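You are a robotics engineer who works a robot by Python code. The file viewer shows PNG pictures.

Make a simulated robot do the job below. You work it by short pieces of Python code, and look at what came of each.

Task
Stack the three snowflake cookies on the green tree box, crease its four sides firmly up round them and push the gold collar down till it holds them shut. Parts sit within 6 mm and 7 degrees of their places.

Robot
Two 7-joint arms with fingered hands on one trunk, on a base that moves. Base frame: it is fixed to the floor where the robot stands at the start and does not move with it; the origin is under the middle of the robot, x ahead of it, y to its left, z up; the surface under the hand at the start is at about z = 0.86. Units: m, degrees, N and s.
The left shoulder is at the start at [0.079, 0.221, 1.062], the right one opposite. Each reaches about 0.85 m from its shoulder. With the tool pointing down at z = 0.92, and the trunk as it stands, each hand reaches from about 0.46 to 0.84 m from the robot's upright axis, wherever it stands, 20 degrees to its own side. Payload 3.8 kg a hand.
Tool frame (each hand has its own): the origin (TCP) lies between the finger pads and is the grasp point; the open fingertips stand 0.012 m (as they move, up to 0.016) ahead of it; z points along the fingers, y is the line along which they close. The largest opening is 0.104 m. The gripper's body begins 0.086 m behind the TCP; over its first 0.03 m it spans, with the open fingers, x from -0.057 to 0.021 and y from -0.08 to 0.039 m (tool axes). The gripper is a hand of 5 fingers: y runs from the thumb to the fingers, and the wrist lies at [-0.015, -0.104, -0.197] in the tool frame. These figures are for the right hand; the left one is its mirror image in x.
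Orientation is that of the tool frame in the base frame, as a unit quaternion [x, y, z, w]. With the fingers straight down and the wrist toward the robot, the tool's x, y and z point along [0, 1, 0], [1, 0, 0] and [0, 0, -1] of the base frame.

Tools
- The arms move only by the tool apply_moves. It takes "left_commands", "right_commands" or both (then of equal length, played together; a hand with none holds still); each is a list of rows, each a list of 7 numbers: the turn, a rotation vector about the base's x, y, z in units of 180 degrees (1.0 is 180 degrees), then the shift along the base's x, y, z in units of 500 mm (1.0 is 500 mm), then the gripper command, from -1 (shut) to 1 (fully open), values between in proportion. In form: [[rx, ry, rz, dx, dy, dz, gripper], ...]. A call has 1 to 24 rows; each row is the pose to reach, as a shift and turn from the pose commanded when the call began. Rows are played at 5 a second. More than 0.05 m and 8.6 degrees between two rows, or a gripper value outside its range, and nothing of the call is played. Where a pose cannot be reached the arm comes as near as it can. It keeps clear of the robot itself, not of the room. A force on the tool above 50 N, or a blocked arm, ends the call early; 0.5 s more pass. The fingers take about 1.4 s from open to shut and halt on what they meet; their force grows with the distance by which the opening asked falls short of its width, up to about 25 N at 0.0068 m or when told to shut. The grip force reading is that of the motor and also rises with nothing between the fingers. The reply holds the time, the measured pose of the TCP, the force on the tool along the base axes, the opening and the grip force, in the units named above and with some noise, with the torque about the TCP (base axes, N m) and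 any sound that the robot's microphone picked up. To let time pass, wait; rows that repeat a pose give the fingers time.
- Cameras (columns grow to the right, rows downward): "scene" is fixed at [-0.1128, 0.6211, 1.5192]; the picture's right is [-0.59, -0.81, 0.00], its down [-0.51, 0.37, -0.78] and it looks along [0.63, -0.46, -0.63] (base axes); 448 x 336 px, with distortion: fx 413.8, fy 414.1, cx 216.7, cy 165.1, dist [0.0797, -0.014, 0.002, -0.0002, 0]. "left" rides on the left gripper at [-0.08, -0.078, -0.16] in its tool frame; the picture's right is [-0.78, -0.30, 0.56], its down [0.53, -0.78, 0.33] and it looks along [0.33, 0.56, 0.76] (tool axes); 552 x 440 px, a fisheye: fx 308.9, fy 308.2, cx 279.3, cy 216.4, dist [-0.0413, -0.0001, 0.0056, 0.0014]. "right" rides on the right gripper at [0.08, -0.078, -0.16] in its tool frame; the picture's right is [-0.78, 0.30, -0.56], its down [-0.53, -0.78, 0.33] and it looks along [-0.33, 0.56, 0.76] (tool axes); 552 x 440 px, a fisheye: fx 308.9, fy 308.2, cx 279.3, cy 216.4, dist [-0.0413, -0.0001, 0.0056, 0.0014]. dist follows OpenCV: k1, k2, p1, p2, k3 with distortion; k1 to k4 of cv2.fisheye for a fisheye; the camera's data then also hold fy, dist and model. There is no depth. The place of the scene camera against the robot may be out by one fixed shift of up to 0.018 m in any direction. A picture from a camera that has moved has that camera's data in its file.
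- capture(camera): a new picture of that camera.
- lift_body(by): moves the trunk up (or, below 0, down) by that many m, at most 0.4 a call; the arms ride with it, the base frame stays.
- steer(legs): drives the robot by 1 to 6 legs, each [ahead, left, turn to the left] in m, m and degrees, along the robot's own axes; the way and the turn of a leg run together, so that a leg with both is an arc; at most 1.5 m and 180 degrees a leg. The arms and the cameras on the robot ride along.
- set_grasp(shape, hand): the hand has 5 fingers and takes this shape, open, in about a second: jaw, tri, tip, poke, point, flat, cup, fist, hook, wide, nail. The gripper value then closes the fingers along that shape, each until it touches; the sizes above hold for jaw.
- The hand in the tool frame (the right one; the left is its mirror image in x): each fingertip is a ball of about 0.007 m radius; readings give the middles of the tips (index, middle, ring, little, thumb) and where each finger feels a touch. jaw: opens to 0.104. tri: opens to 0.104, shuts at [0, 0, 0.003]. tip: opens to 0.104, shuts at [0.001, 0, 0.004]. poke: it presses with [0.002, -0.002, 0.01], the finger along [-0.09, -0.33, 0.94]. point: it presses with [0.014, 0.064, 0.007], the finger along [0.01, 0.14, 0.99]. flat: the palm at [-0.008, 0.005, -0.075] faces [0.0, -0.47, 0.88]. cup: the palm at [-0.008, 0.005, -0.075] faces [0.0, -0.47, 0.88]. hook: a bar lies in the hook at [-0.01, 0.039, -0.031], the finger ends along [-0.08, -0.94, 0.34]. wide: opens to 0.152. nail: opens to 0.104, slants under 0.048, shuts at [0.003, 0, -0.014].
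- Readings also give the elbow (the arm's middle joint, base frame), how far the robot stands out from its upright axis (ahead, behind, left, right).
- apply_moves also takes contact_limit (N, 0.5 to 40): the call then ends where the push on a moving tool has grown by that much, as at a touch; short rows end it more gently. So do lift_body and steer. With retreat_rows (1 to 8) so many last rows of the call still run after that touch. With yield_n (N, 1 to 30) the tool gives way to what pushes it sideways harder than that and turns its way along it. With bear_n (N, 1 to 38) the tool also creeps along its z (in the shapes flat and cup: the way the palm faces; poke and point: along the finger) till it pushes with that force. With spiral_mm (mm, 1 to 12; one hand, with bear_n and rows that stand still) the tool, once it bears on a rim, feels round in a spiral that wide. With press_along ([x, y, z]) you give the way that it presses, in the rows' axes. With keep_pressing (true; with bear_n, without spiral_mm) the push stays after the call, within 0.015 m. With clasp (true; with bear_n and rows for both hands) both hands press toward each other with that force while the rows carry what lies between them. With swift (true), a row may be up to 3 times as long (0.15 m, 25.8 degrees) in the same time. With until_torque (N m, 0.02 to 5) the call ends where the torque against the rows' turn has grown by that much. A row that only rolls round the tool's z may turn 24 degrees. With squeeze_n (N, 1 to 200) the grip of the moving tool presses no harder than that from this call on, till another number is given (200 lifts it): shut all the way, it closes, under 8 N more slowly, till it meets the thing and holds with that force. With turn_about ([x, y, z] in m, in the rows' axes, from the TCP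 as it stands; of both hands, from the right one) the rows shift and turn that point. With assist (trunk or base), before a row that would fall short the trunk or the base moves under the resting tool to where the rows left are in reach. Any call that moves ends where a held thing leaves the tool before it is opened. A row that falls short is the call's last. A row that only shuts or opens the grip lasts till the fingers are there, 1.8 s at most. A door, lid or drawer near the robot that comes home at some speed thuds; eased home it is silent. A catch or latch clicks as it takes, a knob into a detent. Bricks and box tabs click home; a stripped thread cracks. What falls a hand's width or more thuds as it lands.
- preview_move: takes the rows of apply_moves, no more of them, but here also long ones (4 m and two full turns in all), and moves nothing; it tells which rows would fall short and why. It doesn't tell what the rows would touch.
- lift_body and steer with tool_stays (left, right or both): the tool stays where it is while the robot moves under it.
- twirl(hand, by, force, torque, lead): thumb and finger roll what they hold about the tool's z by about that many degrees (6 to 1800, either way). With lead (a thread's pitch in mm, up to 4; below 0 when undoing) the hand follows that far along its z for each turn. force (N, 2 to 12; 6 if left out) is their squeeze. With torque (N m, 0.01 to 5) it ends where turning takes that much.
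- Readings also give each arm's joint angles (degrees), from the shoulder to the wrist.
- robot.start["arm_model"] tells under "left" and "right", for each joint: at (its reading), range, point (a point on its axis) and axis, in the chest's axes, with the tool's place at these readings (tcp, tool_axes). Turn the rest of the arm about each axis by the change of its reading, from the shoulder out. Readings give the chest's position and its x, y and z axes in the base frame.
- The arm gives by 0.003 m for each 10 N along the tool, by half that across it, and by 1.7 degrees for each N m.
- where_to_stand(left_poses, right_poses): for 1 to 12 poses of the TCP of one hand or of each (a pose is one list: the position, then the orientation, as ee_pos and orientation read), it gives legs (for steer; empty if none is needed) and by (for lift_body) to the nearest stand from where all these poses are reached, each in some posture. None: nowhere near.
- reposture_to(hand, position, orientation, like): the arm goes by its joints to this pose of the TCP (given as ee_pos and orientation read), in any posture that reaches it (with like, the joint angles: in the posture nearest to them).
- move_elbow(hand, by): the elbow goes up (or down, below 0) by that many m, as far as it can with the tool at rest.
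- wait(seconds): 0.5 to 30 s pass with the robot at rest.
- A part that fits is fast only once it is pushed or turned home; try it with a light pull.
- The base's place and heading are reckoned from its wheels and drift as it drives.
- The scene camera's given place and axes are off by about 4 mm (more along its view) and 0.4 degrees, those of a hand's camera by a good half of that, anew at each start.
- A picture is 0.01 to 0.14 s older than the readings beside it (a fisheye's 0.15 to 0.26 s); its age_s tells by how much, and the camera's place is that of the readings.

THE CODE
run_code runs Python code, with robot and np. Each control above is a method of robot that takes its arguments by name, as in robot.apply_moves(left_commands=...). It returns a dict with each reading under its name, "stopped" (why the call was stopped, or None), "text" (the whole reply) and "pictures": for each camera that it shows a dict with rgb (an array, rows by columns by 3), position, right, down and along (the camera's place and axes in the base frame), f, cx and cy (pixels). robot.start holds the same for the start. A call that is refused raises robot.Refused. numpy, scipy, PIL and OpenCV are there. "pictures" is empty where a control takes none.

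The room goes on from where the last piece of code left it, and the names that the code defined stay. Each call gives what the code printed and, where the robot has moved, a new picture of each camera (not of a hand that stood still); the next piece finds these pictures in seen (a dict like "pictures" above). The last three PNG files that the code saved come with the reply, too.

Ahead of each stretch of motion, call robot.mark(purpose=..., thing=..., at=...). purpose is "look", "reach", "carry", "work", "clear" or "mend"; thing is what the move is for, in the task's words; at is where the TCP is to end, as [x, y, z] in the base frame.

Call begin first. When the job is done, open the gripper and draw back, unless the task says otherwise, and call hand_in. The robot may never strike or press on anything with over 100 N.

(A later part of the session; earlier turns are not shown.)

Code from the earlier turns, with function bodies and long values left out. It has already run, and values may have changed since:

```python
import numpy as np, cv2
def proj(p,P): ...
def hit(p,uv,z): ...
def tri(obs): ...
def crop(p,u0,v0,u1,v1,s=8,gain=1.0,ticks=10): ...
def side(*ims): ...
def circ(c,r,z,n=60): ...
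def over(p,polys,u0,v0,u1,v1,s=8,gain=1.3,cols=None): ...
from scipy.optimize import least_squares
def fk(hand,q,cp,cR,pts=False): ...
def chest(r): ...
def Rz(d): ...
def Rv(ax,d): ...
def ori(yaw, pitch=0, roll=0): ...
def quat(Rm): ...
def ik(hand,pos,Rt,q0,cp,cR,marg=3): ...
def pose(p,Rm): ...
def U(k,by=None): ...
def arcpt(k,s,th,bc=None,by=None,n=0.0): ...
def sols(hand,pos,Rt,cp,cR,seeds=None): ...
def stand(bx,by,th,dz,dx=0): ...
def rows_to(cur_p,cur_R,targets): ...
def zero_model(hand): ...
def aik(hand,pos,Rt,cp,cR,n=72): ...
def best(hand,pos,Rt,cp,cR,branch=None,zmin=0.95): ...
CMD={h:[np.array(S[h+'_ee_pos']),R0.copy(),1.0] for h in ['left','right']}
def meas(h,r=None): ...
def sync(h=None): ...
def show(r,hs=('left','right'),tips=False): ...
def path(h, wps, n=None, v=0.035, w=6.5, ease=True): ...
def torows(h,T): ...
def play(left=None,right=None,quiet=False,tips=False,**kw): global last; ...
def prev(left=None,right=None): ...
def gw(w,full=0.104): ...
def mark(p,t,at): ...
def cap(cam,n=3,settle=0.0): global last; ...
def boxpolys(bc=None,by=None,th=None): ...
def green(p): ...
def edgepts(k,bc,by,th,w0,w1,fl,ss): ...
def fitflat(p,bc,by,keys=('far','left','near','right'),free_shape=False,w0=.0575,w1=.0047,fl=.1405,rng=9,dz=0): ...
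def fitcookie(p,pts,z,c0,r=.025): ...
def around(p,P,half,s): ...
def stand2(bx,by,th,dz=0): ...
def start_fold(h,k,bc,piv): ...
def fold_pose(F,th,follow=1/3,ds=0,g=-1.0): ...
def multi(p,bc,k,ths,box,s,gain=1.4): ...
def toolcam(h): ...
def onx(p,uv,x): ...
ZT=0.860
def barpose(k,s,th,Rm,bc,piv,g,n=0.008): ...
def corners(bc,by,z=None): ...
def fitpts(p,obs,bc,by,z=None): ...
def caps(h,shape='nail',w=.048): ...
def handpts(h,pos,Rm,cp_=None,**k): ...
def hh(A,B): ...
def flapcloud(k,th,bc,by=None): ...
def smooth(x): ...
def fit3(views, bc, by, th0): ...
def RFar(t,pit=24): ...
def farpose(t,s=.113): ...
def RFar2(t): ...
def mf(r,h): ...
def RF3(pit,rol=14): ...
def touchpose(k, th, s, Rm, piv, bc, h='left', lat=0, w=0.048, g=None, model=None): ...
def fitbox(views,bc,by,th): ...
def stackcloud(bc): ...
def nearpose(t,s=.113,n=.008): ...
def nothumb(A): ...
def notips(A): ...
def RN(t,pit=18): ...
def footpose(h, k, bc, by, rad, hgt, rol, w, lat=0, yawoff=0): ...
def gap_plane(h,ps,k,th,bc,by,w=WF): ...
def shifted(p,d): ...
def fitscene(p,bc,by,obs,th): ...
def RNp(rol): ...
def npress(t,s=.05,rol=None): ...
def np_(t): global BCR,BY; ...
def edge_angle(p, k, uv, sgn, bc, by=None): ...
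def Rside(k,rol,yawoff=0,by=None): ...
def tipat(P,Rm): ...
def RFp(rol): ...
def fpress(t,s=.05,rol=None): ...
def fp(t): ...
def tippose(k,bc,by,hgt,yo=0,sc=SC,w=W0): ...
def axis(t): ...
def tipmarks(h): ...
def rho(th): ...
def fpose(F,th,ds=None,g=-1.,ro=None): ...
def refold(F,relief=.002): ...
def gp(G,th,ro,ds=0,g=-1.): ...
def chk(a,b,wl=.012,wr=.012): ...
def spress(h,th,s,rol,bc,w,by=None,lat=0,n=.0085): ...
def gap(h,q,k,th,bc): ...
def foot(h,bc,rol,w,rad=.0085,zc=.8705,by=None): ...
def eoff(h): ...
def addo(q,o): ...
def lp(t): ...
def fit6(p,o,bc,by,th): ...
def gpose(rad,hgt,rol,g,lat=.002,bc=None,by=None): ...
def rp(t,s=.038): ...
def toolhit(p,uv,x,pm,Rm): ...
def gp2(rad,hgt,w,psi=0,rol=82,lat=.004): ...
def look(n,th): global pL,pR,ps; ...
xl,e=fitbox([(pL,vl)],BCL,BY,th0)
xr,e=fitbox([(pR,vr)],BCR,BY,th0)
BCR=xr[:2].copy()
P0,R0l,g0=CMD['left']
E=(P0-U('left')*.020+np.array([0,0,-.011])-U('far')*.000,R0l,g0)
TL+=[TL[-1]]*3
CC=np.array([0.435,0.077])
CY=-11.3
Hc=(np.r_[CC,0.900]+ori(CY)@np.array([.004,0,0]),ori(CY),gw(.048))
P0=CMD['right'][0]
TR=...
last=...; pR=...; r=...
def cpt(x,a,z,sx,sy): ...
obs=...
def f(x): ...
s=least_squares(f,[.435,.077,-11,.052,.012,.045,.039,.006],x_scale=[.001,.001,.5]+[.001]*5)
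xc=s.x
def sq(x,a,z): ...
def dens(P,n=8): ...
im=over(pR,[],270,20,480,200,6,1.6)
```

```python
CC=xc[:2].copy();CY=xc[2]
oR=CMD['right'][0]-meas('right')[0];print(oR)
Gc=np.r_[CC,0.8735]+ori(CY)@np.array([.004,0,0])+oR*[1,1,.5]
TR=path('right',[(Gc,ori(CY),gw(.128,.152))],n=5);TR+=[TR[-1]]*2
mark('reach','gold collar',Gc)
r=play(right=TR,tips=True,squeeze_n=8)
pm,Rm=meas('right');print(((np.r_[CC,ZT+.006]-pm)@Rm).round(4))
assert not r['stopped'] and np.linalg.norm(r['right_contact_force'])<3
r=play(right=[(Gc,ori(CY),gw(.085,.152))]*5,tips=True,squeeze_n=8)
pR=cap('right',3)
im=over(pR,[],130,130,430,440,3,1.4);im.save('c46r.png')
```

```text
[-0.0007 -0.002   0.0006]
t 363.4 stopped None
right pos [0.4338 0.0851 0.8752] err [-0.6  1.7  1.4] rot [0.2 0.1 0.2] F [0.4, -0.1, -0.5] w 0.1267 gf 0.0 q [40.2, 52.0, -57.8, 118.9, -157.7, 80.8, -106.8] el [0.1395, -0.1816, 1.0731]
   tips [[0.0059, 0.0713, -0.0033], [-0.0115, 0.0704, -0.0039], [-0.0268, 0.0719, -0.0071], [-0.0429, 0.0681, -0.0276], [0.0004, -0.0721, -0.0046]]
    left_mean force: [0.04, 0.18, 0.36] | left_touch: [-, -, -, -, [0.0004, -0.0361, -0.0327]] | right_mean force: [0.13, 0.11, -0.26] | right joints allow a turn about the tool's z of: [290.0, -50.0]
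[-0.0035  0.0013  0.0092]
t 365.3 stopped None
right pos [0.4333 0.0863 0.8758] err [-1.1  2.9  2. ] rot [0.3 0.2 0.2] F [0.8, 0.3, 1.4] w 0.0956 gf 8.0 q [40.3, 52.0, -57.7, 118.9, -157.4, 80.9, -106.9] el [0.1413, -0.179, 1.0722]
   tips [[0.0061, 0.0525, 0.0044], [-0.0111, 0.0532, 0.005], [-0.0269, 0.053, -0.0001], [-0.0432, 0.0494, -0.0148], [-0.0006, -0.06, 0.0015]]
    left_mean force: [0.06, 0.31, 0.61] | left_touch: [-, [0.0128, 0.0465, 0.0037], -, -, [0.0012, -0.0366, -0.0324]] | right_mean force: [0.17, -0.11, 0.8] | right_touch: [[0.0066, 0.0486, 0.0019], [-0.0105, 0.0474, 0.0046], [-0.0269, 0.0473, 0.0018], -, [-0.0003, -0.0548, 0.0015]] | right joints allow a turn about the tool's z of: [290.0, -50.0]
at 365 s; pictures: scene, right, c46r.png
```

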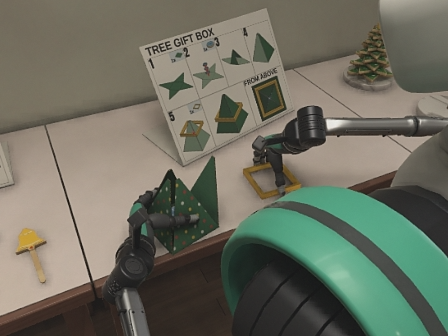

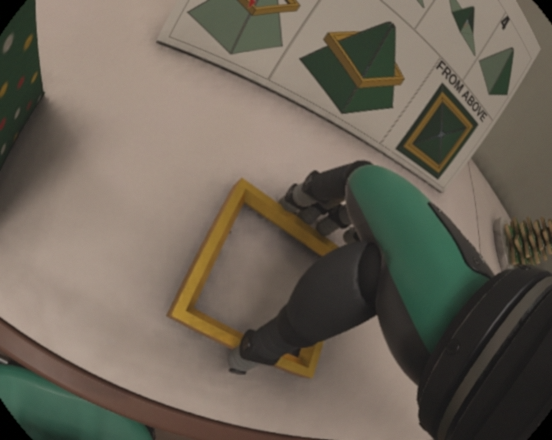

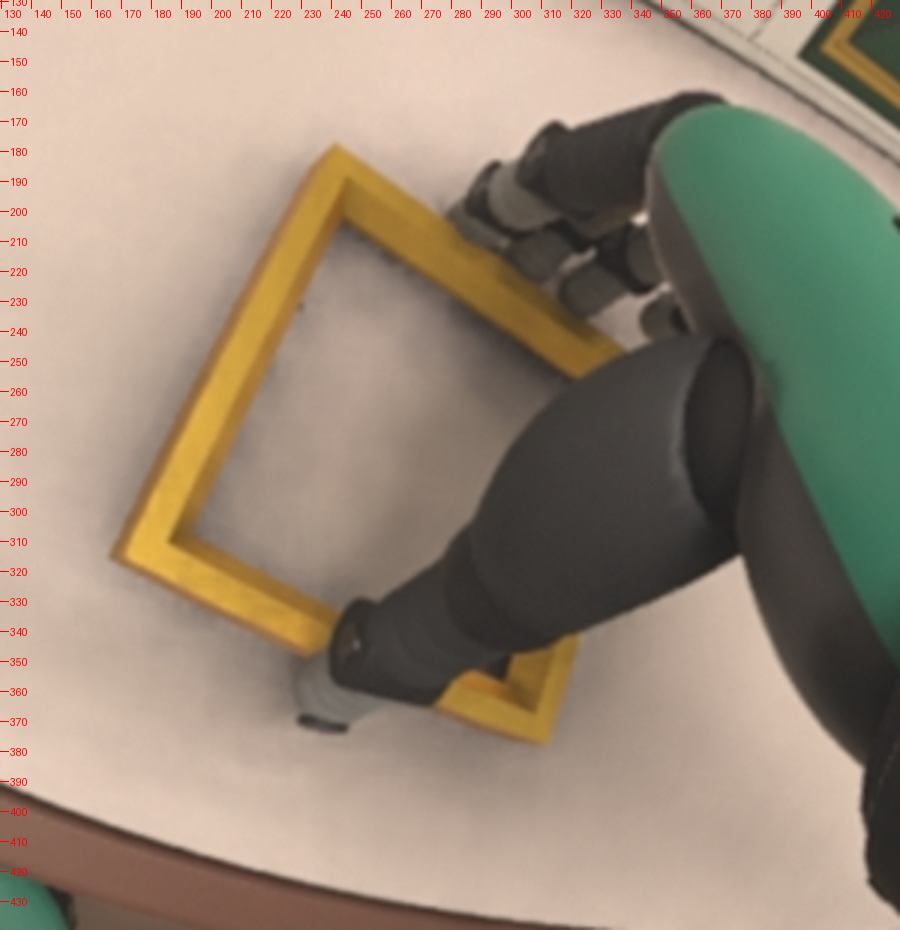

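```python
pm,Rm=meas('right')
# collar frame in the tool frame (ridge centre), from its place on the table and the finger contacts
cT=np.array([-.0045,-.0037,.008]);RT=Rm.T@Rz(CY)
BCR=np.array([0.4358,0.3380]);BY=6.0
def cpose(dy,h,tilt,dx=0,by=None,g=None):
    by=BY if by is None else by
    Rc=Rv(np.cross([0,0,1],U('right',by)),tilt)@Rz(by);Rt=Rc@RT.T
    P=np.r_[BCR,ZT+h]+U('left',by)*dy+U('far',by)*dx
    return (P-Rt@cT+oR,Rt,CMD['right'][2] if g is None else g)
oR=np.array([0.0003,-.002,-.001])
P0=CMD['right'][0]
H1=cpose(-.066,.168,18)
m=cpose(-.19,.125,8,by=-4)
TR=path('right',[(P0+[0,0,.03],None,None),m,cpose(-.115,.168,15,by=3),H1],n=14);TR+=[TR[-1]]*2
def collarcloud(q):
    Rc=q[1]@RT;P=q[0]-oR+q[1]@cT;o=[]
    for a,z in ((.051,-.006),(.051,.006),(.045,-.006),(.045,.006),(.0393,0)):
        o.append(dens(np.array([[a,a,z],[a,-a,z],[-a,-a,z],[-a,a,z],[a,a,z]]),25))
    Q=P+np.concatenate(o)@Rc.T;return Q,np.zeros(len(Q)),Q
cl=[[hh(collarcloud(q),flapcloud(k,t,BCR))[0] for k,t in (('right',80),('near',111),('far',106))]+[hh(handpts('right',q[0],q[1],w=.1),flapcloud('right',80,BCR))[0]] for q in TR]
print(np.array(cl).T);assert np.min(cl)>12
prev(right=TR+[cpose(-.066,.135,18),cpose(0,.135,18),cpose(0,.112,0),cpose(0,.05,0)])
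mark('carry','gold collar',H1[0])
r=play(right=TR,tips=True)
pR=cap('right',3);pL=cap('left',3)
Q=collarcloud((meas('right')[0]+oR,meas('right')[1],0))[0].reshape(5,-1,3)
th={'far':106,'near':111,'left':107,'right':80}
im=over(pR,list(Q)+boxpolys(BCR,BY,th=th),100,130,400,400,4,1.4);im.save('c47r.png')
```

```text
[[127 125 120 109  92  74  56  38  27  30  37  44  34  25  25  25]
 [133 136 138 137 132 125 117 109  99  87  73  58  50  47  47  47]
 [164 167 166 160 150 138 127 115 102  87  72  56  46  43  43  43]
 [ 93 105 122 137 132 122 109  95  85  79  70  59  54  53  53  53]]
every row is in reach
right fingertips at the last pose, as now bent (base frame): [[0.491, 0.354, 0.914], [0.493, 0.337, 0.914], [0.495, 0.321, 0.918], [0.493, 0.305, 0.932], [0.38, 0.336, 0.918]]
t 366.4 stopped stopped in row 4 (right hand): the held thing left the tool; the commanded pose is now the measured one
right pos [0.4342 0.086  0.9012] err [0. 0. 0.] rot [0. 0. 0.] F [0.6, 0.0, 0.4] w 0.0843 gf 8.1 q [41.3, 52.3, -55.1, 121.2, -155.1, 84.1, -108.3] el [0.1473, -0.1821, 1.0795]
   tips [[0.0065, 0.0456, 0.0038], [-0.011, 0.0483, 0.0044], [-0.0273, 0.0502, -0.0001], [-0.0428, 0.05, -0.0158], [0.0001, -0.0487, 0.0041]]
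    left_touch: [-, -, -, -, [0.0009, -0.036, -0.0312]] | right joints allow a turn about the tool's z of: [290.0, -50.0] | stopped in row 4 (right hand): the held thing left the tool; the commanded pose is now the measured one
at 366 s; pictures: scene, right, c47r.png
```

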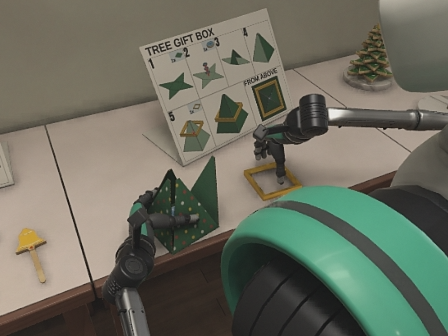

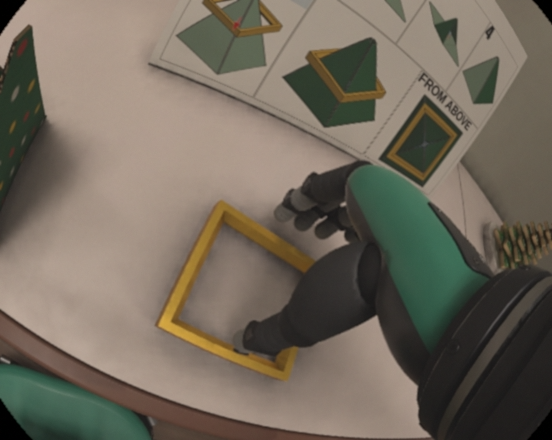

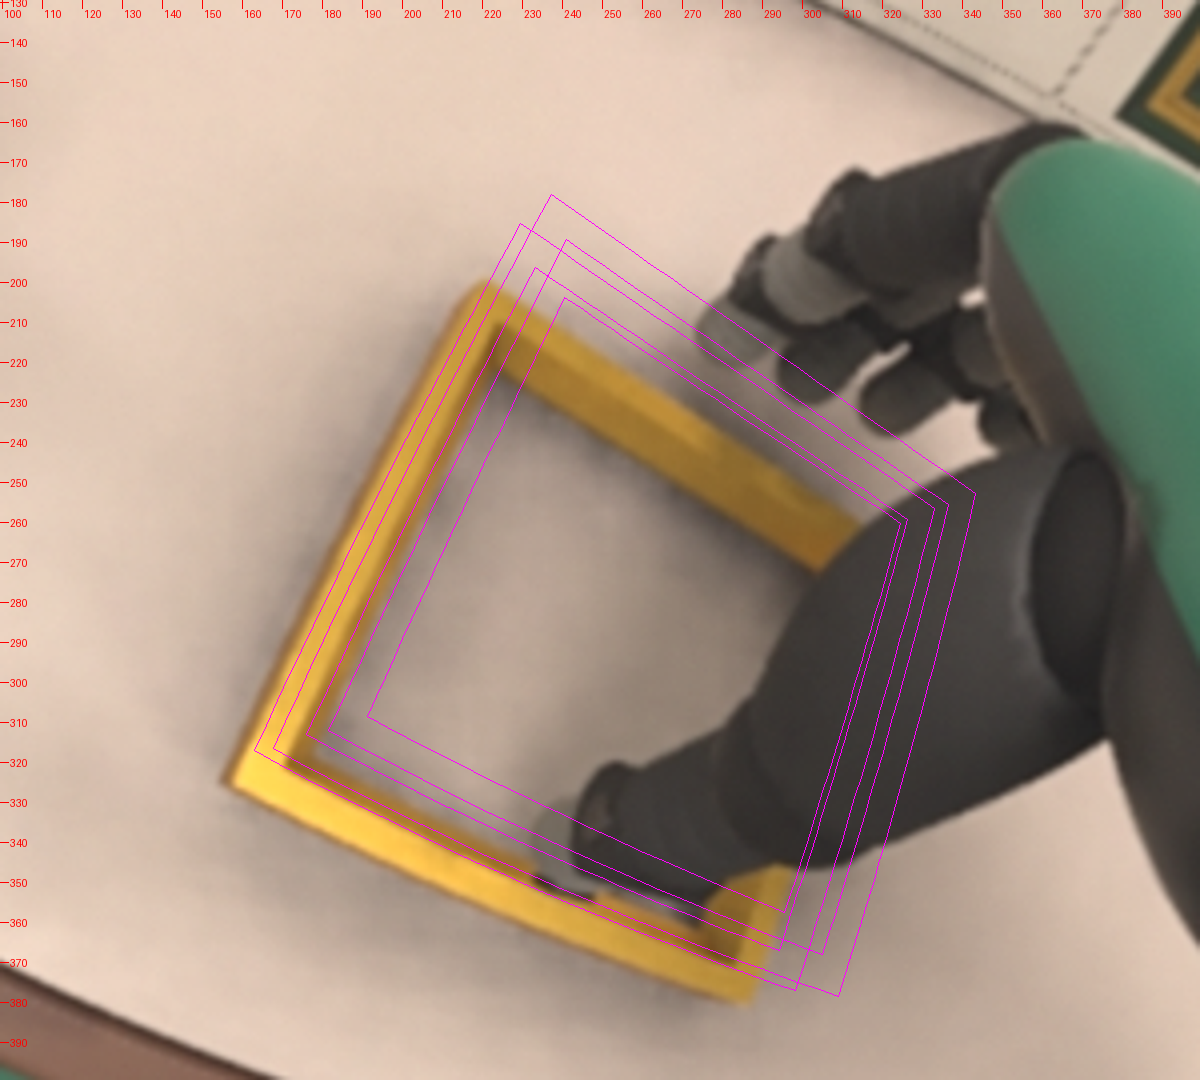

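```python
obs=[('ob',-1,1,(154,324.5)),('ot',-1,1,(157.3,324)),('ot',1,1,(221,199)),('it',-1,1,(170.5,321)),('it',1,1,(223.5,210)),('ir',1,1,(222.5,222)),('ir',1,-1,(304,272.5)),('ot',-1,-1,(287,380.5)),('it',-1,-1,(283,370))]
def f(x):
    par={'ob':(xc[3],0),'ot':(xc[3],xc[4]),'it':(xc[5],xc[4]),'ir':(xc[6],xc[7])}
    return np.concatenate([proj(pR,cpt(x,*par[n],sx,sy)+[0,0,x[3]])-uv for n,sx,sy,uv in obs])
s=least_squares(f,[.43,.08,-11,0],x_scale=[.001,.001,.5,.001]);print(s.x.round(4),s.fun.round(1))
CC=s.x[:2].copy();CY=s.x[2]
Rg=ori(CY,pitch=-1.0)
print('thumb z - finger z',(Rg@np.array([0,-.11,0]))[2])
```

```text
[  0.4255   0.082  -11.7415   0.0005] [ 0.3  0.3  0.6  0.7 -0.7 -0.3 -0.2 -0.3  0.3 -0.4  1.2 -0.2 -0.5 -0.6 -0.6 -0.1 -0.5  0.7]
thumb z - finger z 0.0019197647081011862
at 366 s; pictures: none, as the robot has not moved
```

```python
Rg=ori(CY,pitch=0.9)
Gc=np.r_[CC,0.8690]+Rg@np.array([.004,.0005,0])
oR=np.array([0.0003,-.001,0])
CMD['right'][2]=gw(.085,.152)
mark('mend','gold collar',Gc)
TR=[(CMD['right'][0]+(Gc-CMD['right'][0])*[.5,.5,.1],Rg,gw(.105,.152)),(Gc+oR+[0,0,.024],Rg,gw(.116,.152)),(Gc+oR+[0,0,.018],Rg,gw(.116,.152)),(Gc+oR+[0,0,.013],Rg,gw(.116,.152)),(Gc+oR+[0,0,.008],Rg,gw(.116,.152)),(Gc+oR+[0,0,.004],Rg,gw(.116,.152)),(Gc+oR+[0,0,.0015],Rg,gw(.116,.152)),(Gc+oR+[0,0,-.001],Rg,gw(.116,.152))]
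r=play(right=TR,tips=True,contact_limit=2.0,squeeze_n=8)
pm,Rm=meas('right');print(((np.r_[CC,ZT+.006]-pm)@Rm).round(4))
pR=cap('right',3)
im=over(pR,[],130,130,430,440,3,1.4);im.save('c48r.png')
```

```text
t 368.4 stopped None
right pos [0.4277 0.0832 0.8684] err [ 0.6 -1.7  0.4] rot [0.  0.2 0.1] F [-0.3, -0.5, 0.6] w 0.1138 gf 0.0 q [38.3, 52.3, -58.0, 120.0, -160.5, 80.6, -105.7] el [0.1327, -0.1801, 1.069]
   tips [[0.0061, 0.0629, 0.0013], [-0.011, 0.0653, 0.0007], [-0.0282, 0.0658, -0.0037], [-0.0429, 0.0628, -0.0224], [0.0002, -0.0649, -0.0018]]
    left_touch: [-, [0.013, 0.0458, 0.0042], -, -, [0.001, -0.0357, -0.0315]] | right joints allow a turn about the tool's z of: [290.0, -50.0]
[-0.0016 -0.0019  0.0024]
at 368 s; pictures: scene, right, c48r.png
```

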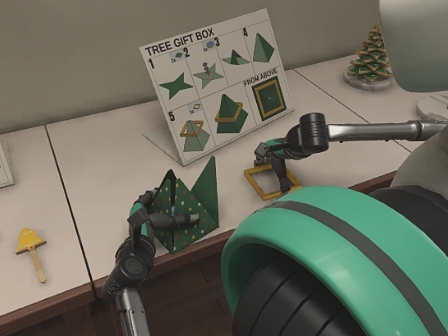

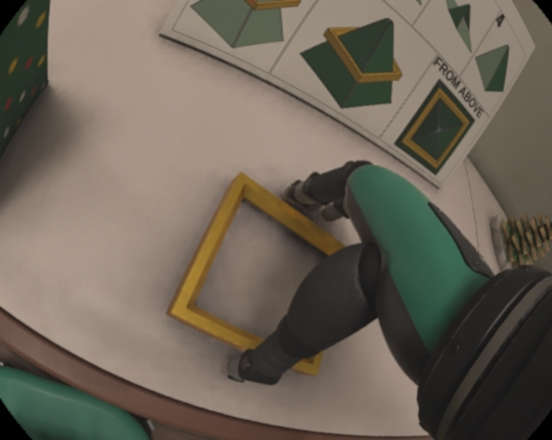

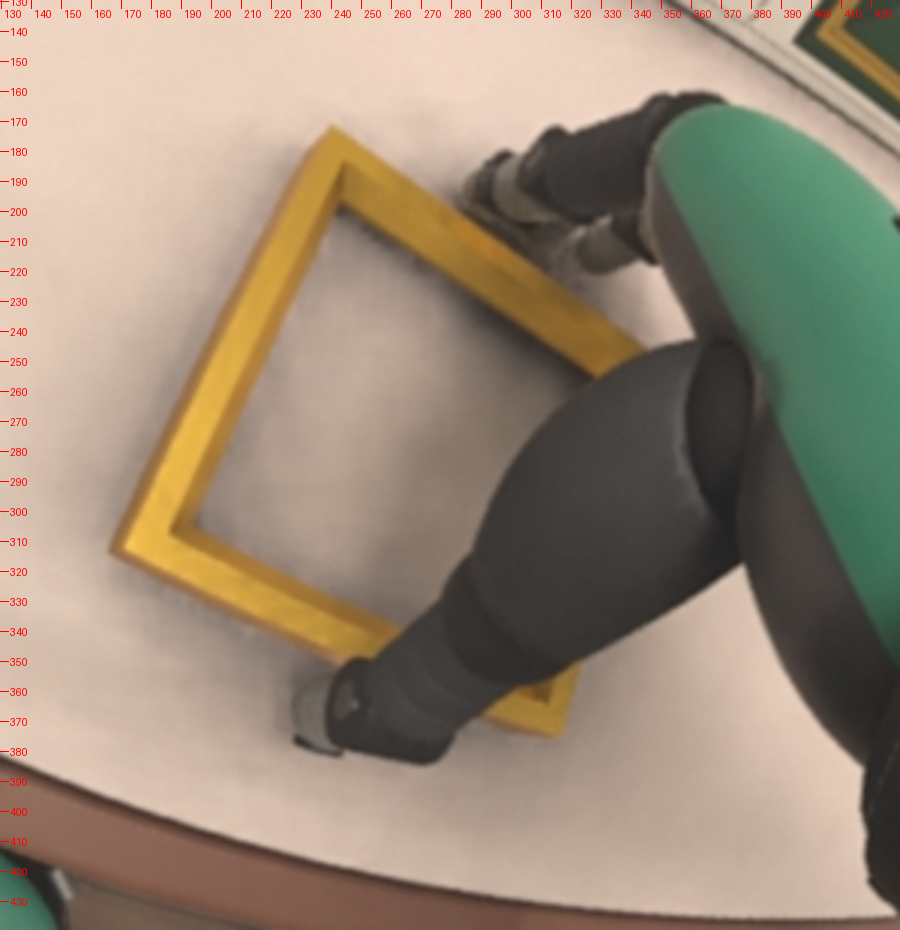

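```python
q=(CMD['right'][0]+[-.001,0,.0012],CMD['right'][1],gw(.088,.152))
r=play(right=[q]*5,tips=True,squeeze_n=7.5)
pm,Rm=meas('right')
print([None if t is None else round(float((pm+Rm@np.array(t))[2]),4) for t in r['right_touch']],[round(float((pm+Rm@np.array(t))[2]),4) for t in r['right_fingertips']])
```

```text
t 369.9 stopped None
right pos [0.4242 0.0835 0.8711] err [-1.9 -1.4  1.9] rot [-0.1  0.2 -0. ] F [-0.4, 0.2, 4.0] w 0.0963 gf 7.4 q [38.4, 52.6, -57.7, 120.6, -160.0, 81.1, -105.7] el [0.1329, -0.1824, 1.0706]
   tips [[0.0058, 0.0518, 0.0032], [-0.0109, 0.0538, 0.0037], [-0.0269, 0.0529, 0.0013], [-0.0428, 0.0481, -0.0144], [0.0, -0.062, 0.0012]]
    left_mean force: [-0.2, 0.07, 0.47] | left_touch: [-, [0.0129, 0.0468, 0.0041], -, -, -] | right_mean force: [-0.13, 0.26, 2.23] | right_touch: [[0.0056, 0.0472, 0.0006], [-0.0092, 0.0517, 0.0077], [-0.0272, 0.0472, 0.0004], -, [-0.0002, -0.0549, -0.0037]] | right joints allow a turn about the tool's z of: [290.0, -50.0]
[0.8711, 0.8641, 0.8714, None, 0.8741] [0.8686, 0.8681, 0.8706, 0.8863, 0.8691]
at 370 s; pictures: scene, right
```

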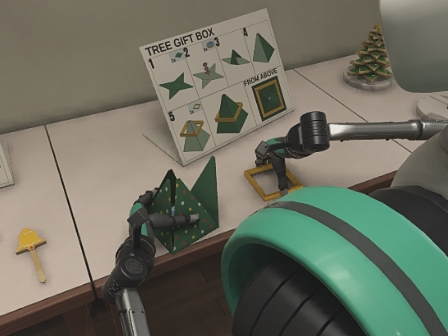

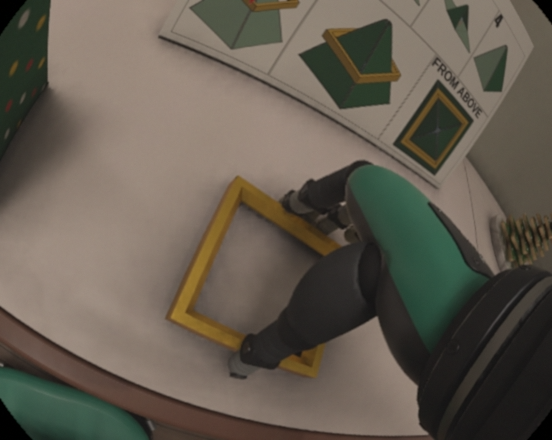

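```python
pm,Rm=meas('right')
RT=Rm.T@Rz(CY);cT=np.array([-.0025,-.0045,.0043])
oR=np.array([0.0005,-.0005,-.001])
P0,R0r,g=CMD['right']
up=[(P0+[0,0,z],R0r,g) for z in (.002,.005,.010,.018)]
sv=list(CMD['right']);CMD['right']=list(up[-1])
H1=cpose(-.066,.168,18)
rest=path('right',[(P0+[0,.008,.045],None,None),cpose(-.19,.125,8,by=-4),cpose(-.115,.168,15,by=3),H1],n=14);CMD['right']=sv
TR=up+rest+[rest[-1]]*2
cl=[[hh(collarcloud(q),flapcloud(k,t,BCR))[0] for k,t in (('right',80),('near',111),('far',106))] for q in TR];assert np.min(cl)>12
mark('carry','gold collar',H1[0])
r=play(right=TR,tips=True)
pR=cap('right',3);pL=cap('left',3)
Q=collarcloud((meas('right')[0]+oR,meas('right')[1],0))[0].reshape(5,-1,3)
th={'far':106,'near':111,'left':107,'right':80}
im=over(pR,list(Q)+boxpolys(BCR,BY,th=th),100,130,400,400,4,1.4);im.save('c49r.png')
```

```text
t 371.6 stopped stopped in row 7 (right hand): the held thing left the tool; the commanded pose is now the measured one
right pos [0.4263 0.086  0.895 ] err [0. 0. 0.] rot [0. 0. 0.] F [0.3, 0.0, -0.9] w 0.0892 gf 0.0 q [40.5, 52.9, -56.7, 122.7, -157.5, 84.1, -106.4] el [0.1419, -0.1841, 1.0752]
   tips [[0.0061, 0.0511, 0.0036], [-0.0115, 0.0522, 0.0033], [-0.0267, 0.0525, 0.0004], [-0.0422, 0.052, -0.0164], [0.0009, -0.0524, 0.0035]]
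    left_touch: [-, [0.0129, 0.0457, 0.0038], -, -, [0.0014, -0.0364, -0.0307]] | right joints allow a turn about the tool's z of: [290.0, -50.0] | stopped in row 7 (right hand): the held thing left the tool; the commanded pose is now the measured one
at 372 s; pictures: scene, right, c49r.png
```

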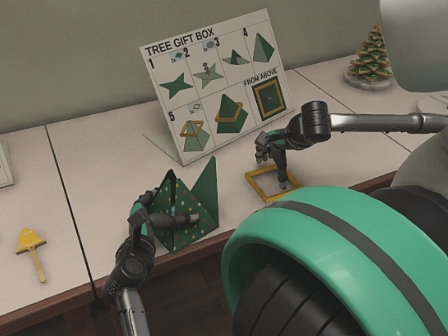

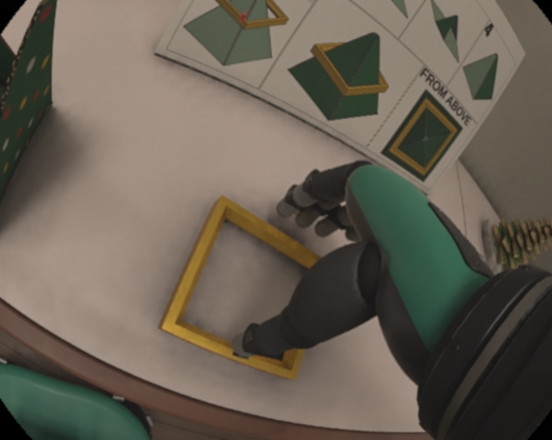

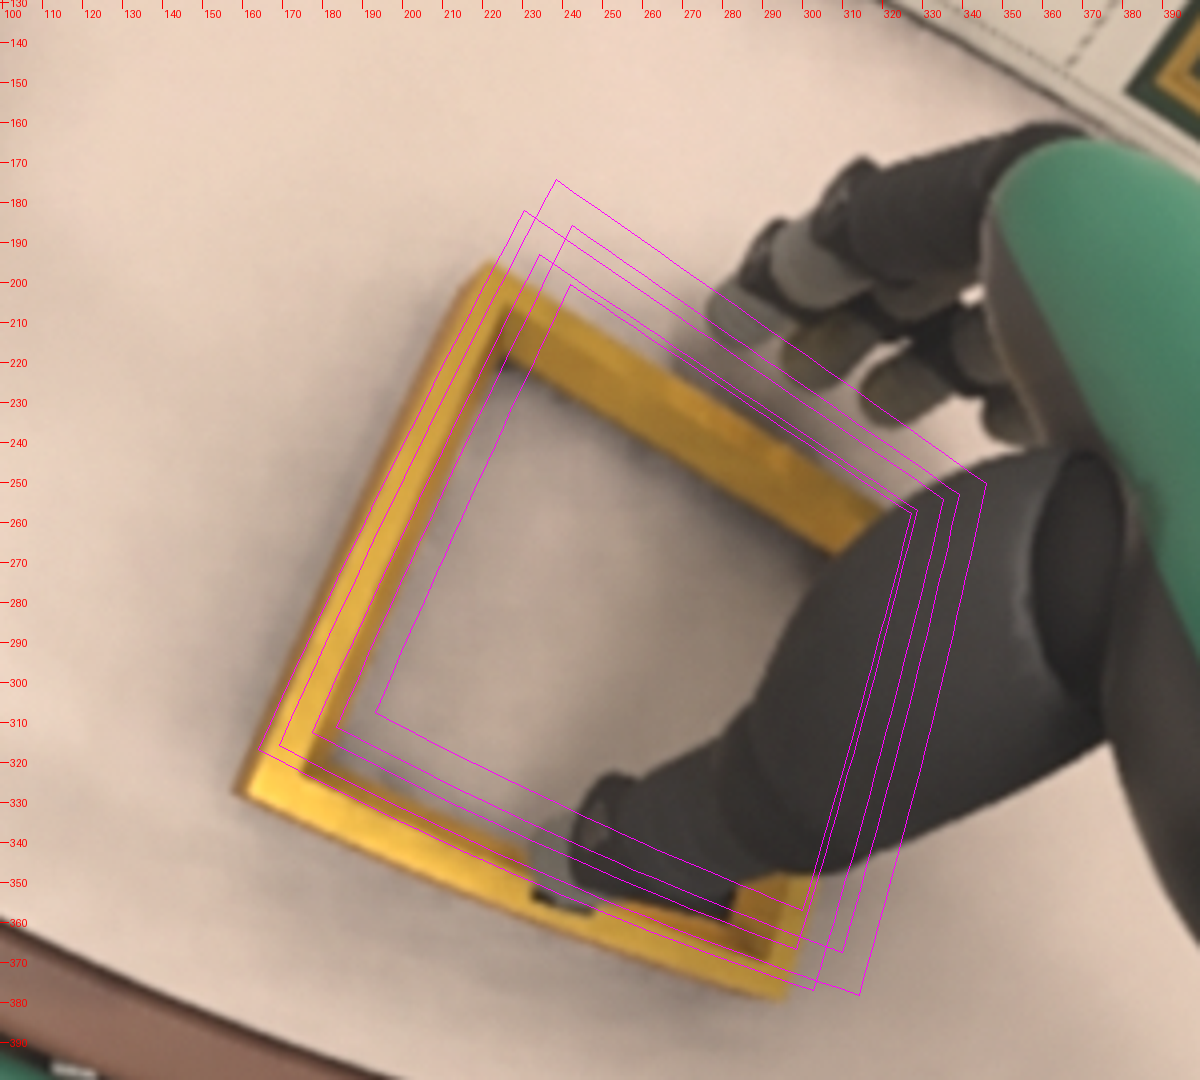

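```python
pL=cap('left',4);ps=cap('scene',4);pR=cap('right',3)
im=over(pL,[],370,220,520,390,7,1.6);im.save('c50l.png')
im=over(ps,[],225,100,335,215,9,1.6);im.save('c50s.png')
obs=[('ob',-1,1,(157,327.5)),('ot',-1,1,(161,327)),('ot',1,1,(222,194.5)),('it',-1,1,(175,322.5)),('it',1,1,(225,206)),('ir',1,1,(224,218)),('ir',1,-1,(308.5,268)),('ot',-1,-1,(296,380)),('it',-1,-1,(291.5,369.5))]
s=least_squares(f,[.42,.08,-11,0],x_scale=[.001,.001,.5,.001]);print(s.x.round(4),s.fun.round(1))
CC=s.x[:2].copy();CY=s.x[2]
print(last['text'][:1500])
```

```text
[ 0.4175  0.0836 -9.9402  0.0015] [ 0.3  0.1  0.5  0.5 -0.6 -0.2 -0.7  0.3  0.4 -0.7  1.4  0.1 -0.6 -0.4 -0.6 -0.3 -0.4  0.4]
t: 371.6
left_ee_pos: [0.4373, 0.3373, 0.9129]
left_orientation: [0.516, 0.609, -0.39, 0.46]
left_contact_force: [-0.3, 0.6, 0.9]
left_wrist_torque: [0.0, 0.07, 0.01]
left_gripper_width: 0.0923
left_gripper_force: 0.8
left_shape: wide
left_fingertips: [[-0.006, 0.0512, 0.0032], [0.0113, 0.0522, 0.0041], [0.0277, 0.0614, -0.0018], [0.043, 0.0692, -0.0281], [-0.0001, -0.0528, 0.004]]
left_touch: [-, [0.0129, 0.0457, 0.0038], -, -, [0.0014, -0.0364, -0.0307]]
left_joint angles: [-1.1, 23.7, -11.9, 105.4, 80.2, -32.9, 20.1]
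left_elbow: [-0.0194, 0.5831, 0.9548]
right_ee_pos: [0.4263, 0.086, 0.895]
right_orientation: [0.775, 0.632, 0.003, 0.006]
right_contact_force: [0.3, 0.0, -0.9]
right_wrist_torque: [0.0, 0.02, -0.02]
right_gripper_width: 0.0892
right_gripper_force: 0.0
right_shape: wide
right_fingertips: [[0.0061, 0.0511, 0.0036], [-0.0115, 0.0522, 0.0033], [-0.0267, 0.0525, 0.0004], [-0.0422, 0.052, -0.0164], [0.0009, -0.0524, 0.0035]]
right_joint angles: [40.5, 52.9, -56.7, 122.7, -157.5, 84.1, -106.4]
right_elbow: [0.1419, -0.1841, 1.0752]
right joints allow a turn about the tool's z of: [290.0, -50.0]
trunk travel left (down, up): [-0.299, 0.158]
robot x, y, heading: [-0.0432, 0.2468, 2.7]
stands out: [0.553, 0.376, 0.402, 0.513]
chest position: [-0.0504, 0.249, 1.2269]
chest axes: [[0.9968, 0.0445, -0.067], [-0.0446, 0.999, 0.0002], [0.067, 0.0028, 0.9977]]
stopped in row 7 (right hand): the held thing left the tool; the commanded pose is now the measured one
at 372 s; pictures: c50l.png, c50s.png
```

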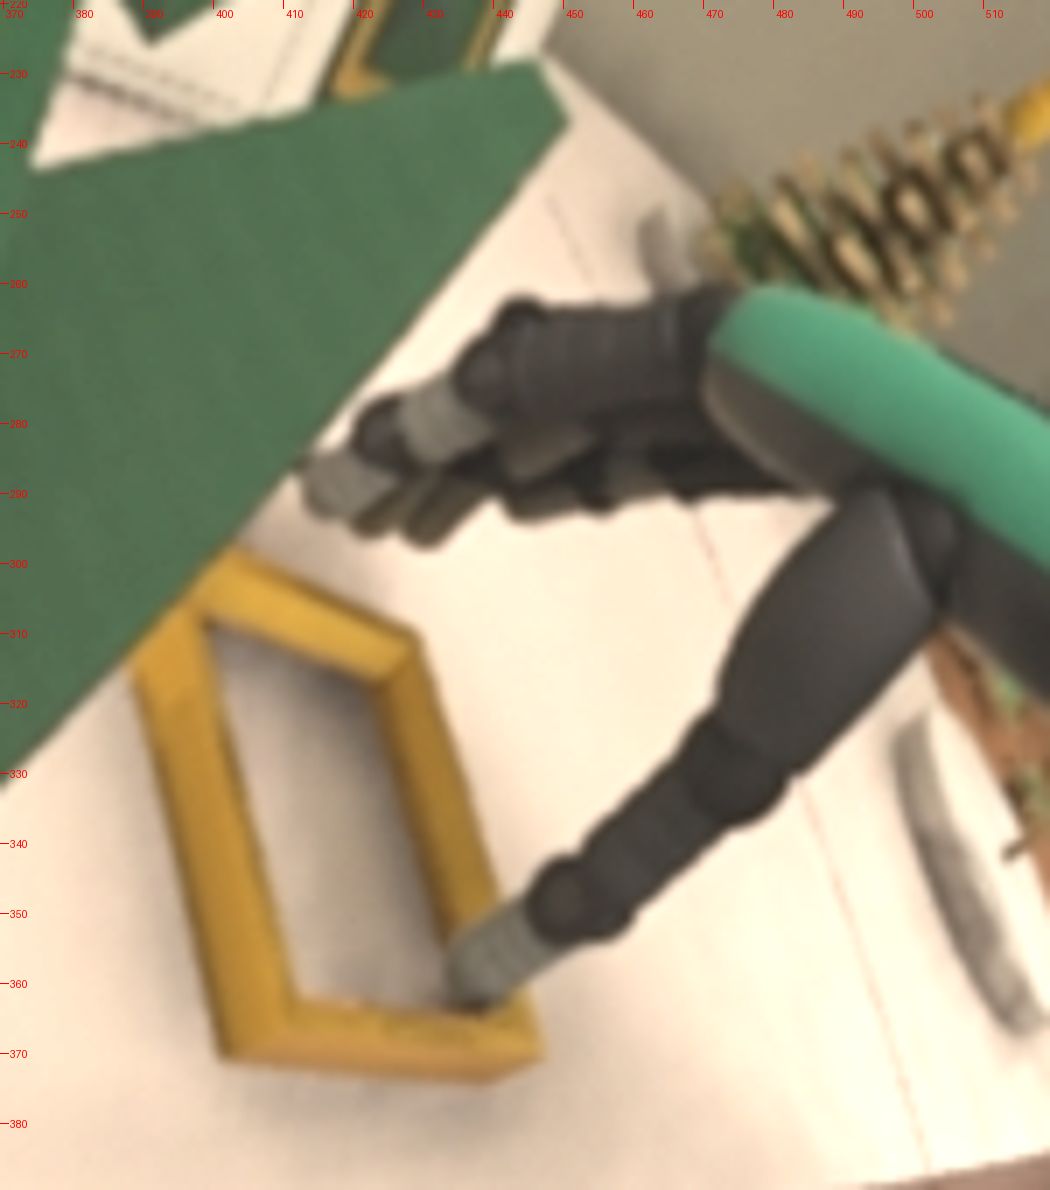

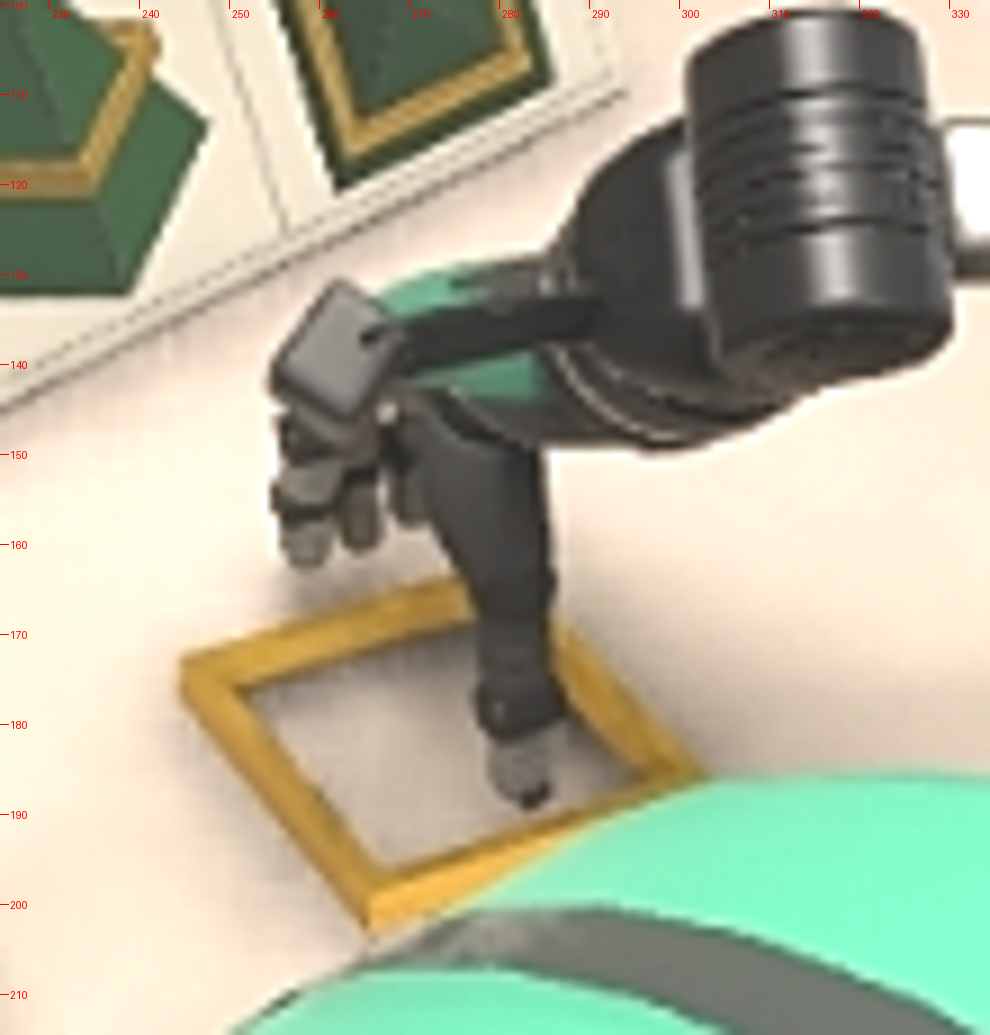

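```python
pm,Rm=meas('right')
for n,uv,x in (('th tip',(437.5,358),.001),('th IP',(452,348.5),.001),('th MCP',(474,329),.001),('th base',(499,298),.0),('ix tip',(417.5,289),.006),('ix DIP',(425,281),.006),('ix PIP',(440,272),.006),('ix MCP',(470,272),.006)):
    print(n,toolhit(pL,uv,x,pm,Rm))
```

```text
th tip [ 0.001  -0.0504  0.0091]
th IP [ 0.001  -0.0478 -0.0125]
th MCP [ 0.001  -0.0394 -0.0463]
th base [ 0.     -0.0221 -0.0883]
ix tip [0.006  0.0517 0.008 ]
ix DIP [ 0.006   0.0558 -0.0063]
ix PIP [ 0.006   0.0541 -0.0312]
ix MCP [ 0.006   0.0277 -0.0689]
at 372 s; pictures: none, as the robot has not moved
```

```python
Rg=ori(CY,pitch=1.8)
Gc=np.r_[CC,0.8695]+Rg@np.array([.005,.001,0]);Gc[2]=.8695
oR=np.array([0.0005,0.0005,0])
CMD['right'][2]=gw(.089,.152)
mark('mend','gold collar',Gc)
TR=[(CMD['right'][0]+(Gc-CMD['right'][0])*[.5,.5,.1],Rg,gw(.105,.152))]+[(Gc+oR+[0,0,z],Rg,gw(.114,.152)) for z in (.020,.014,.008,.003,0,0)]
r=play(right=TR,tips=True,squeeze_n=15)
pm,Rm=meas('right');print(((np.r_[CC,ZT+.006]-pm)@Rm).round(4))
assert not r['stopped'] and np.linalg.norm(r['right_contact_force'])<3
q=(CMD['right'][0]+[0,0,.0005],Rg,gw(.094,.152))
r=play(right=[q]*6,tips=True,squeeze_n=15)
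pm,Rm=meas('right')
print([None if t is None else round(float((pm+Rm@np.array(t))[2]),4) for t in r['right_touch']],[round(float((pm+Rm@np.array(t))[2]),4) for t in r['right_fingertips']])
pL0=cap('left',4);pR0=cap('right',3)
im=over(pL0,[],370,250,520,400,7,1.6);im.save('c51l.png')
```

```text
t 373.0 stopped None
right pos [0.4196 0.0895 0.8691] err [-0.3  0.6 -0.4] rot [-0.2  0.  -0.1] F [-0.1, -0.2, -0.9] w 0.1154 gf 0.0 q [38.0, 53.3, -59.1, 122.0, -162.0, 80.0, -105.1] el [0.1326, -0.1831, 1.0718]
   tips [[0.0061, 0.0633, -0.0006], [-0.011, 0.0646, 0.0008], [-0.0277, 0.0653, -0.0021], [-0.0418, 0.0621, -0.0237], [-0.0001, -0.0649, -0.0016]]
    left_touch: [-, [0.0132, 0.0462, 0.0037], -, -, [0.0007, -0.0358, -0.0299]] | right joints allow a turn about the tool's z of: [300.0, -50.0]
[-0.0061 -0.0011  0.0031]
t 375.0 stopped None
right pos [0.4202 0.09   0.8734] err [0.3 1.1 3.4] rot [ 0.1 -0.2 -0.1] F [0.2, 0.0, 5.2] w 0.0982 gf 15.6 q [38.1, 53.4, -58.8, 122.4, -161.7, 80.2, -105.1] el [0.1327, -0.1834, 1.0703]
   tips [[0.006, 0.0582, 0.0032], [-0.0105, 0.0556, 0.0042], [-0.0287, 0.0563, -0.0001], [-0.0417, 0.0501, -0.0145], [0.0005, -0.0571, 0.0016]]
    left_mean force: [0.03, -0.05, 0.36] | left_touch: [-, [0.0129, 0.0458, 0.0042], -, -, [0.001, -0.0348, -0.029]] | right_mean force: [-0.14, -0.62, 4.84] | right_touch: [[0.0065, 0.0519, 0.0002], [-0.0105, 0.051, 0.0029], [-0.0277, 0.0515, 0.0005], -, [0.0001, -0.05, -0.0032]] | right joints allow a turn about the tool's z of: [300.0, -50.0]
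[0.875, 0.8723, 0.8747, None, 0.8748] [0.8723, 0.8712, 0.8754, 0.8896, 0.8698]
at 375 s; pictures: scene, right, c51l.png
```

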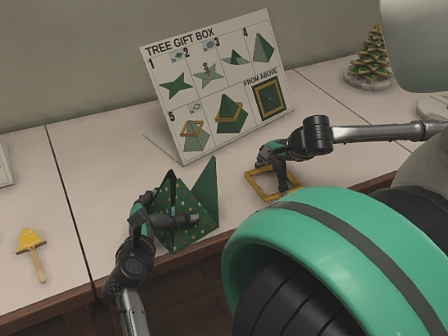

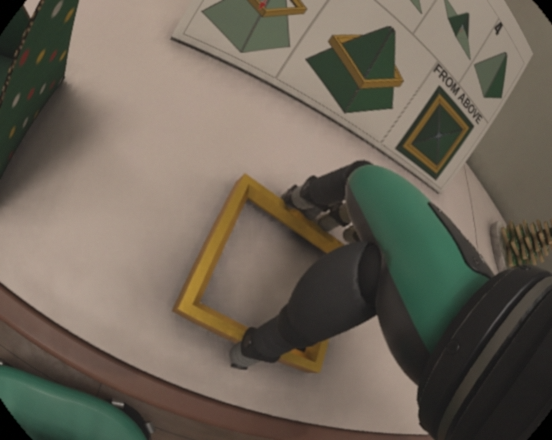

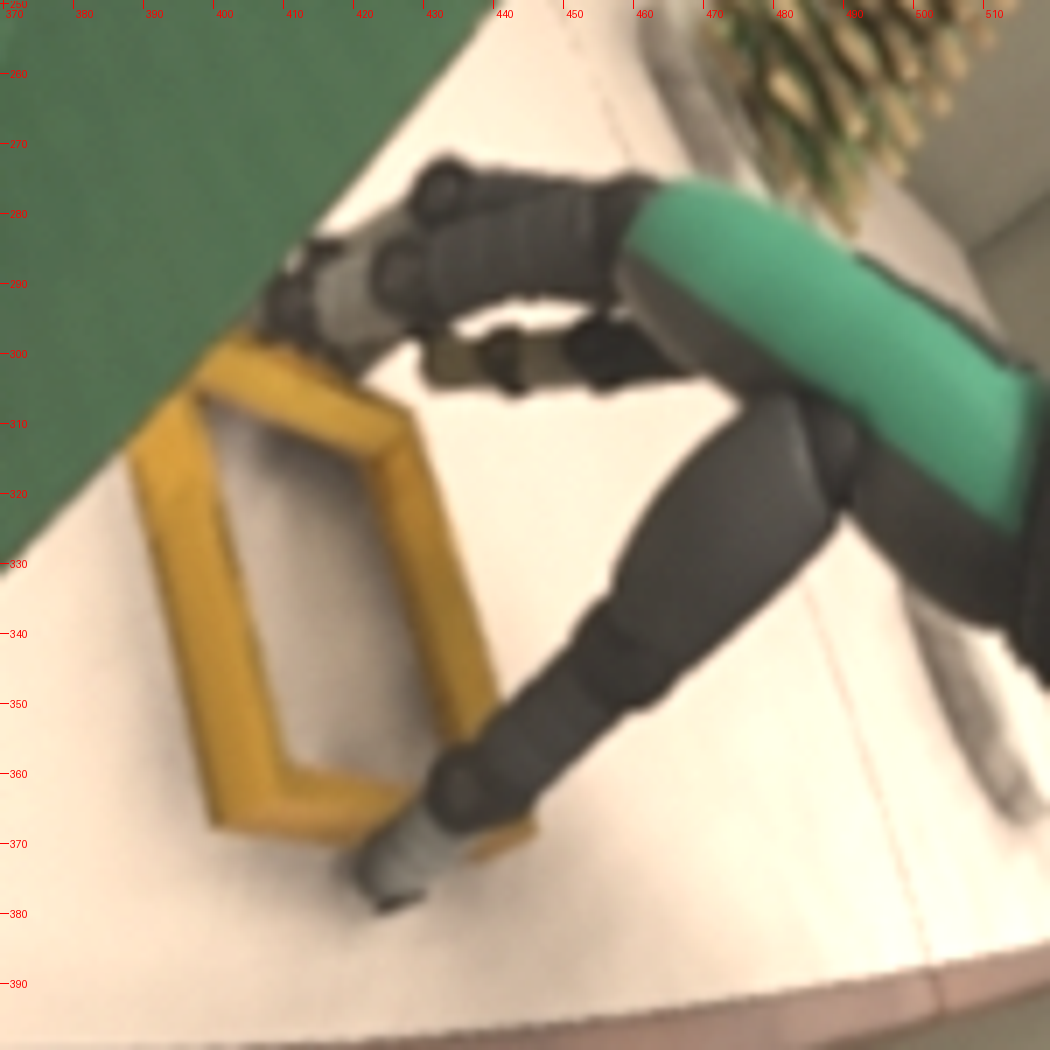

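```python
P0,R0r,g=CMD['right']
mark('carry','gold collar',P0+[0,0,.007])
r=play(right=[(P0+[0,0,z],R0r,g) for z in (.002,.004,.006,.007,.007,.007,.007)],tips=True)
pm,Rm=meas('right')
print([None if t is None else round(float((pm+Rm@np.array(t))[2]),4) for t in r.get('right_touch',[])],[round(float((pm+Rm@np.array(t))[2]),4) for t in r['right_fingertips']])
pL1=cap('left',4);pR1=cap('right',3)
im=side(over(pL0,[],380,270,470,390,6,1.6),over(pL1,[],380,270,470,390,6,1.6));im.save('c52l.png')
```

```text
t 376.5 stopped None
right pos [0.4207 0.0883 0.8773] err [ 0.8 -0.6  0.3] rot [ 0.1 -0.1 -0.2] F [0.6, -0.2, -1.1] w 0.0981 gf 15.4 q [38.5, 53.4, -58.7, 122.8, -161.2, 80.9, -105.3] el [0.1331, -0.1834, 1.0732]
   tips [[0.0058, 0.0564, 0.0024], [-0.0105, 0.0556, 0.0042], [-0.0276, 0.0565, 0.0009], [-0.0417, 0.0501, -0.0145], [0.0005, -0.0571, 0.0016]]
    left_mean force: [-0.49, 0.37, 0.55] | left_touch: [-, [0.0125, 0.046, 0.0038], -, -, [0.001, -0.0361, -0.0302]] | right_mean force: [0.28, 0.11, -1.01] | right_touch: [[0.0064, 0.0517, 0.0018], [-0.0108, 0.0507, 0.0027], [-0.0279, 0.0508, 0.0012], -, [-0.0003, -0.0501, -0.0034]] | right joints allow a turn about the tool's z of: [290.0, -50.0]
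[0.8772, 0.8762, 0.8777, None, 0.8791] [0.8767, 0.8749, 0.8782, 0.8934, 0.8738]
at 377 s; pictures: scene, right, c52l.png
```

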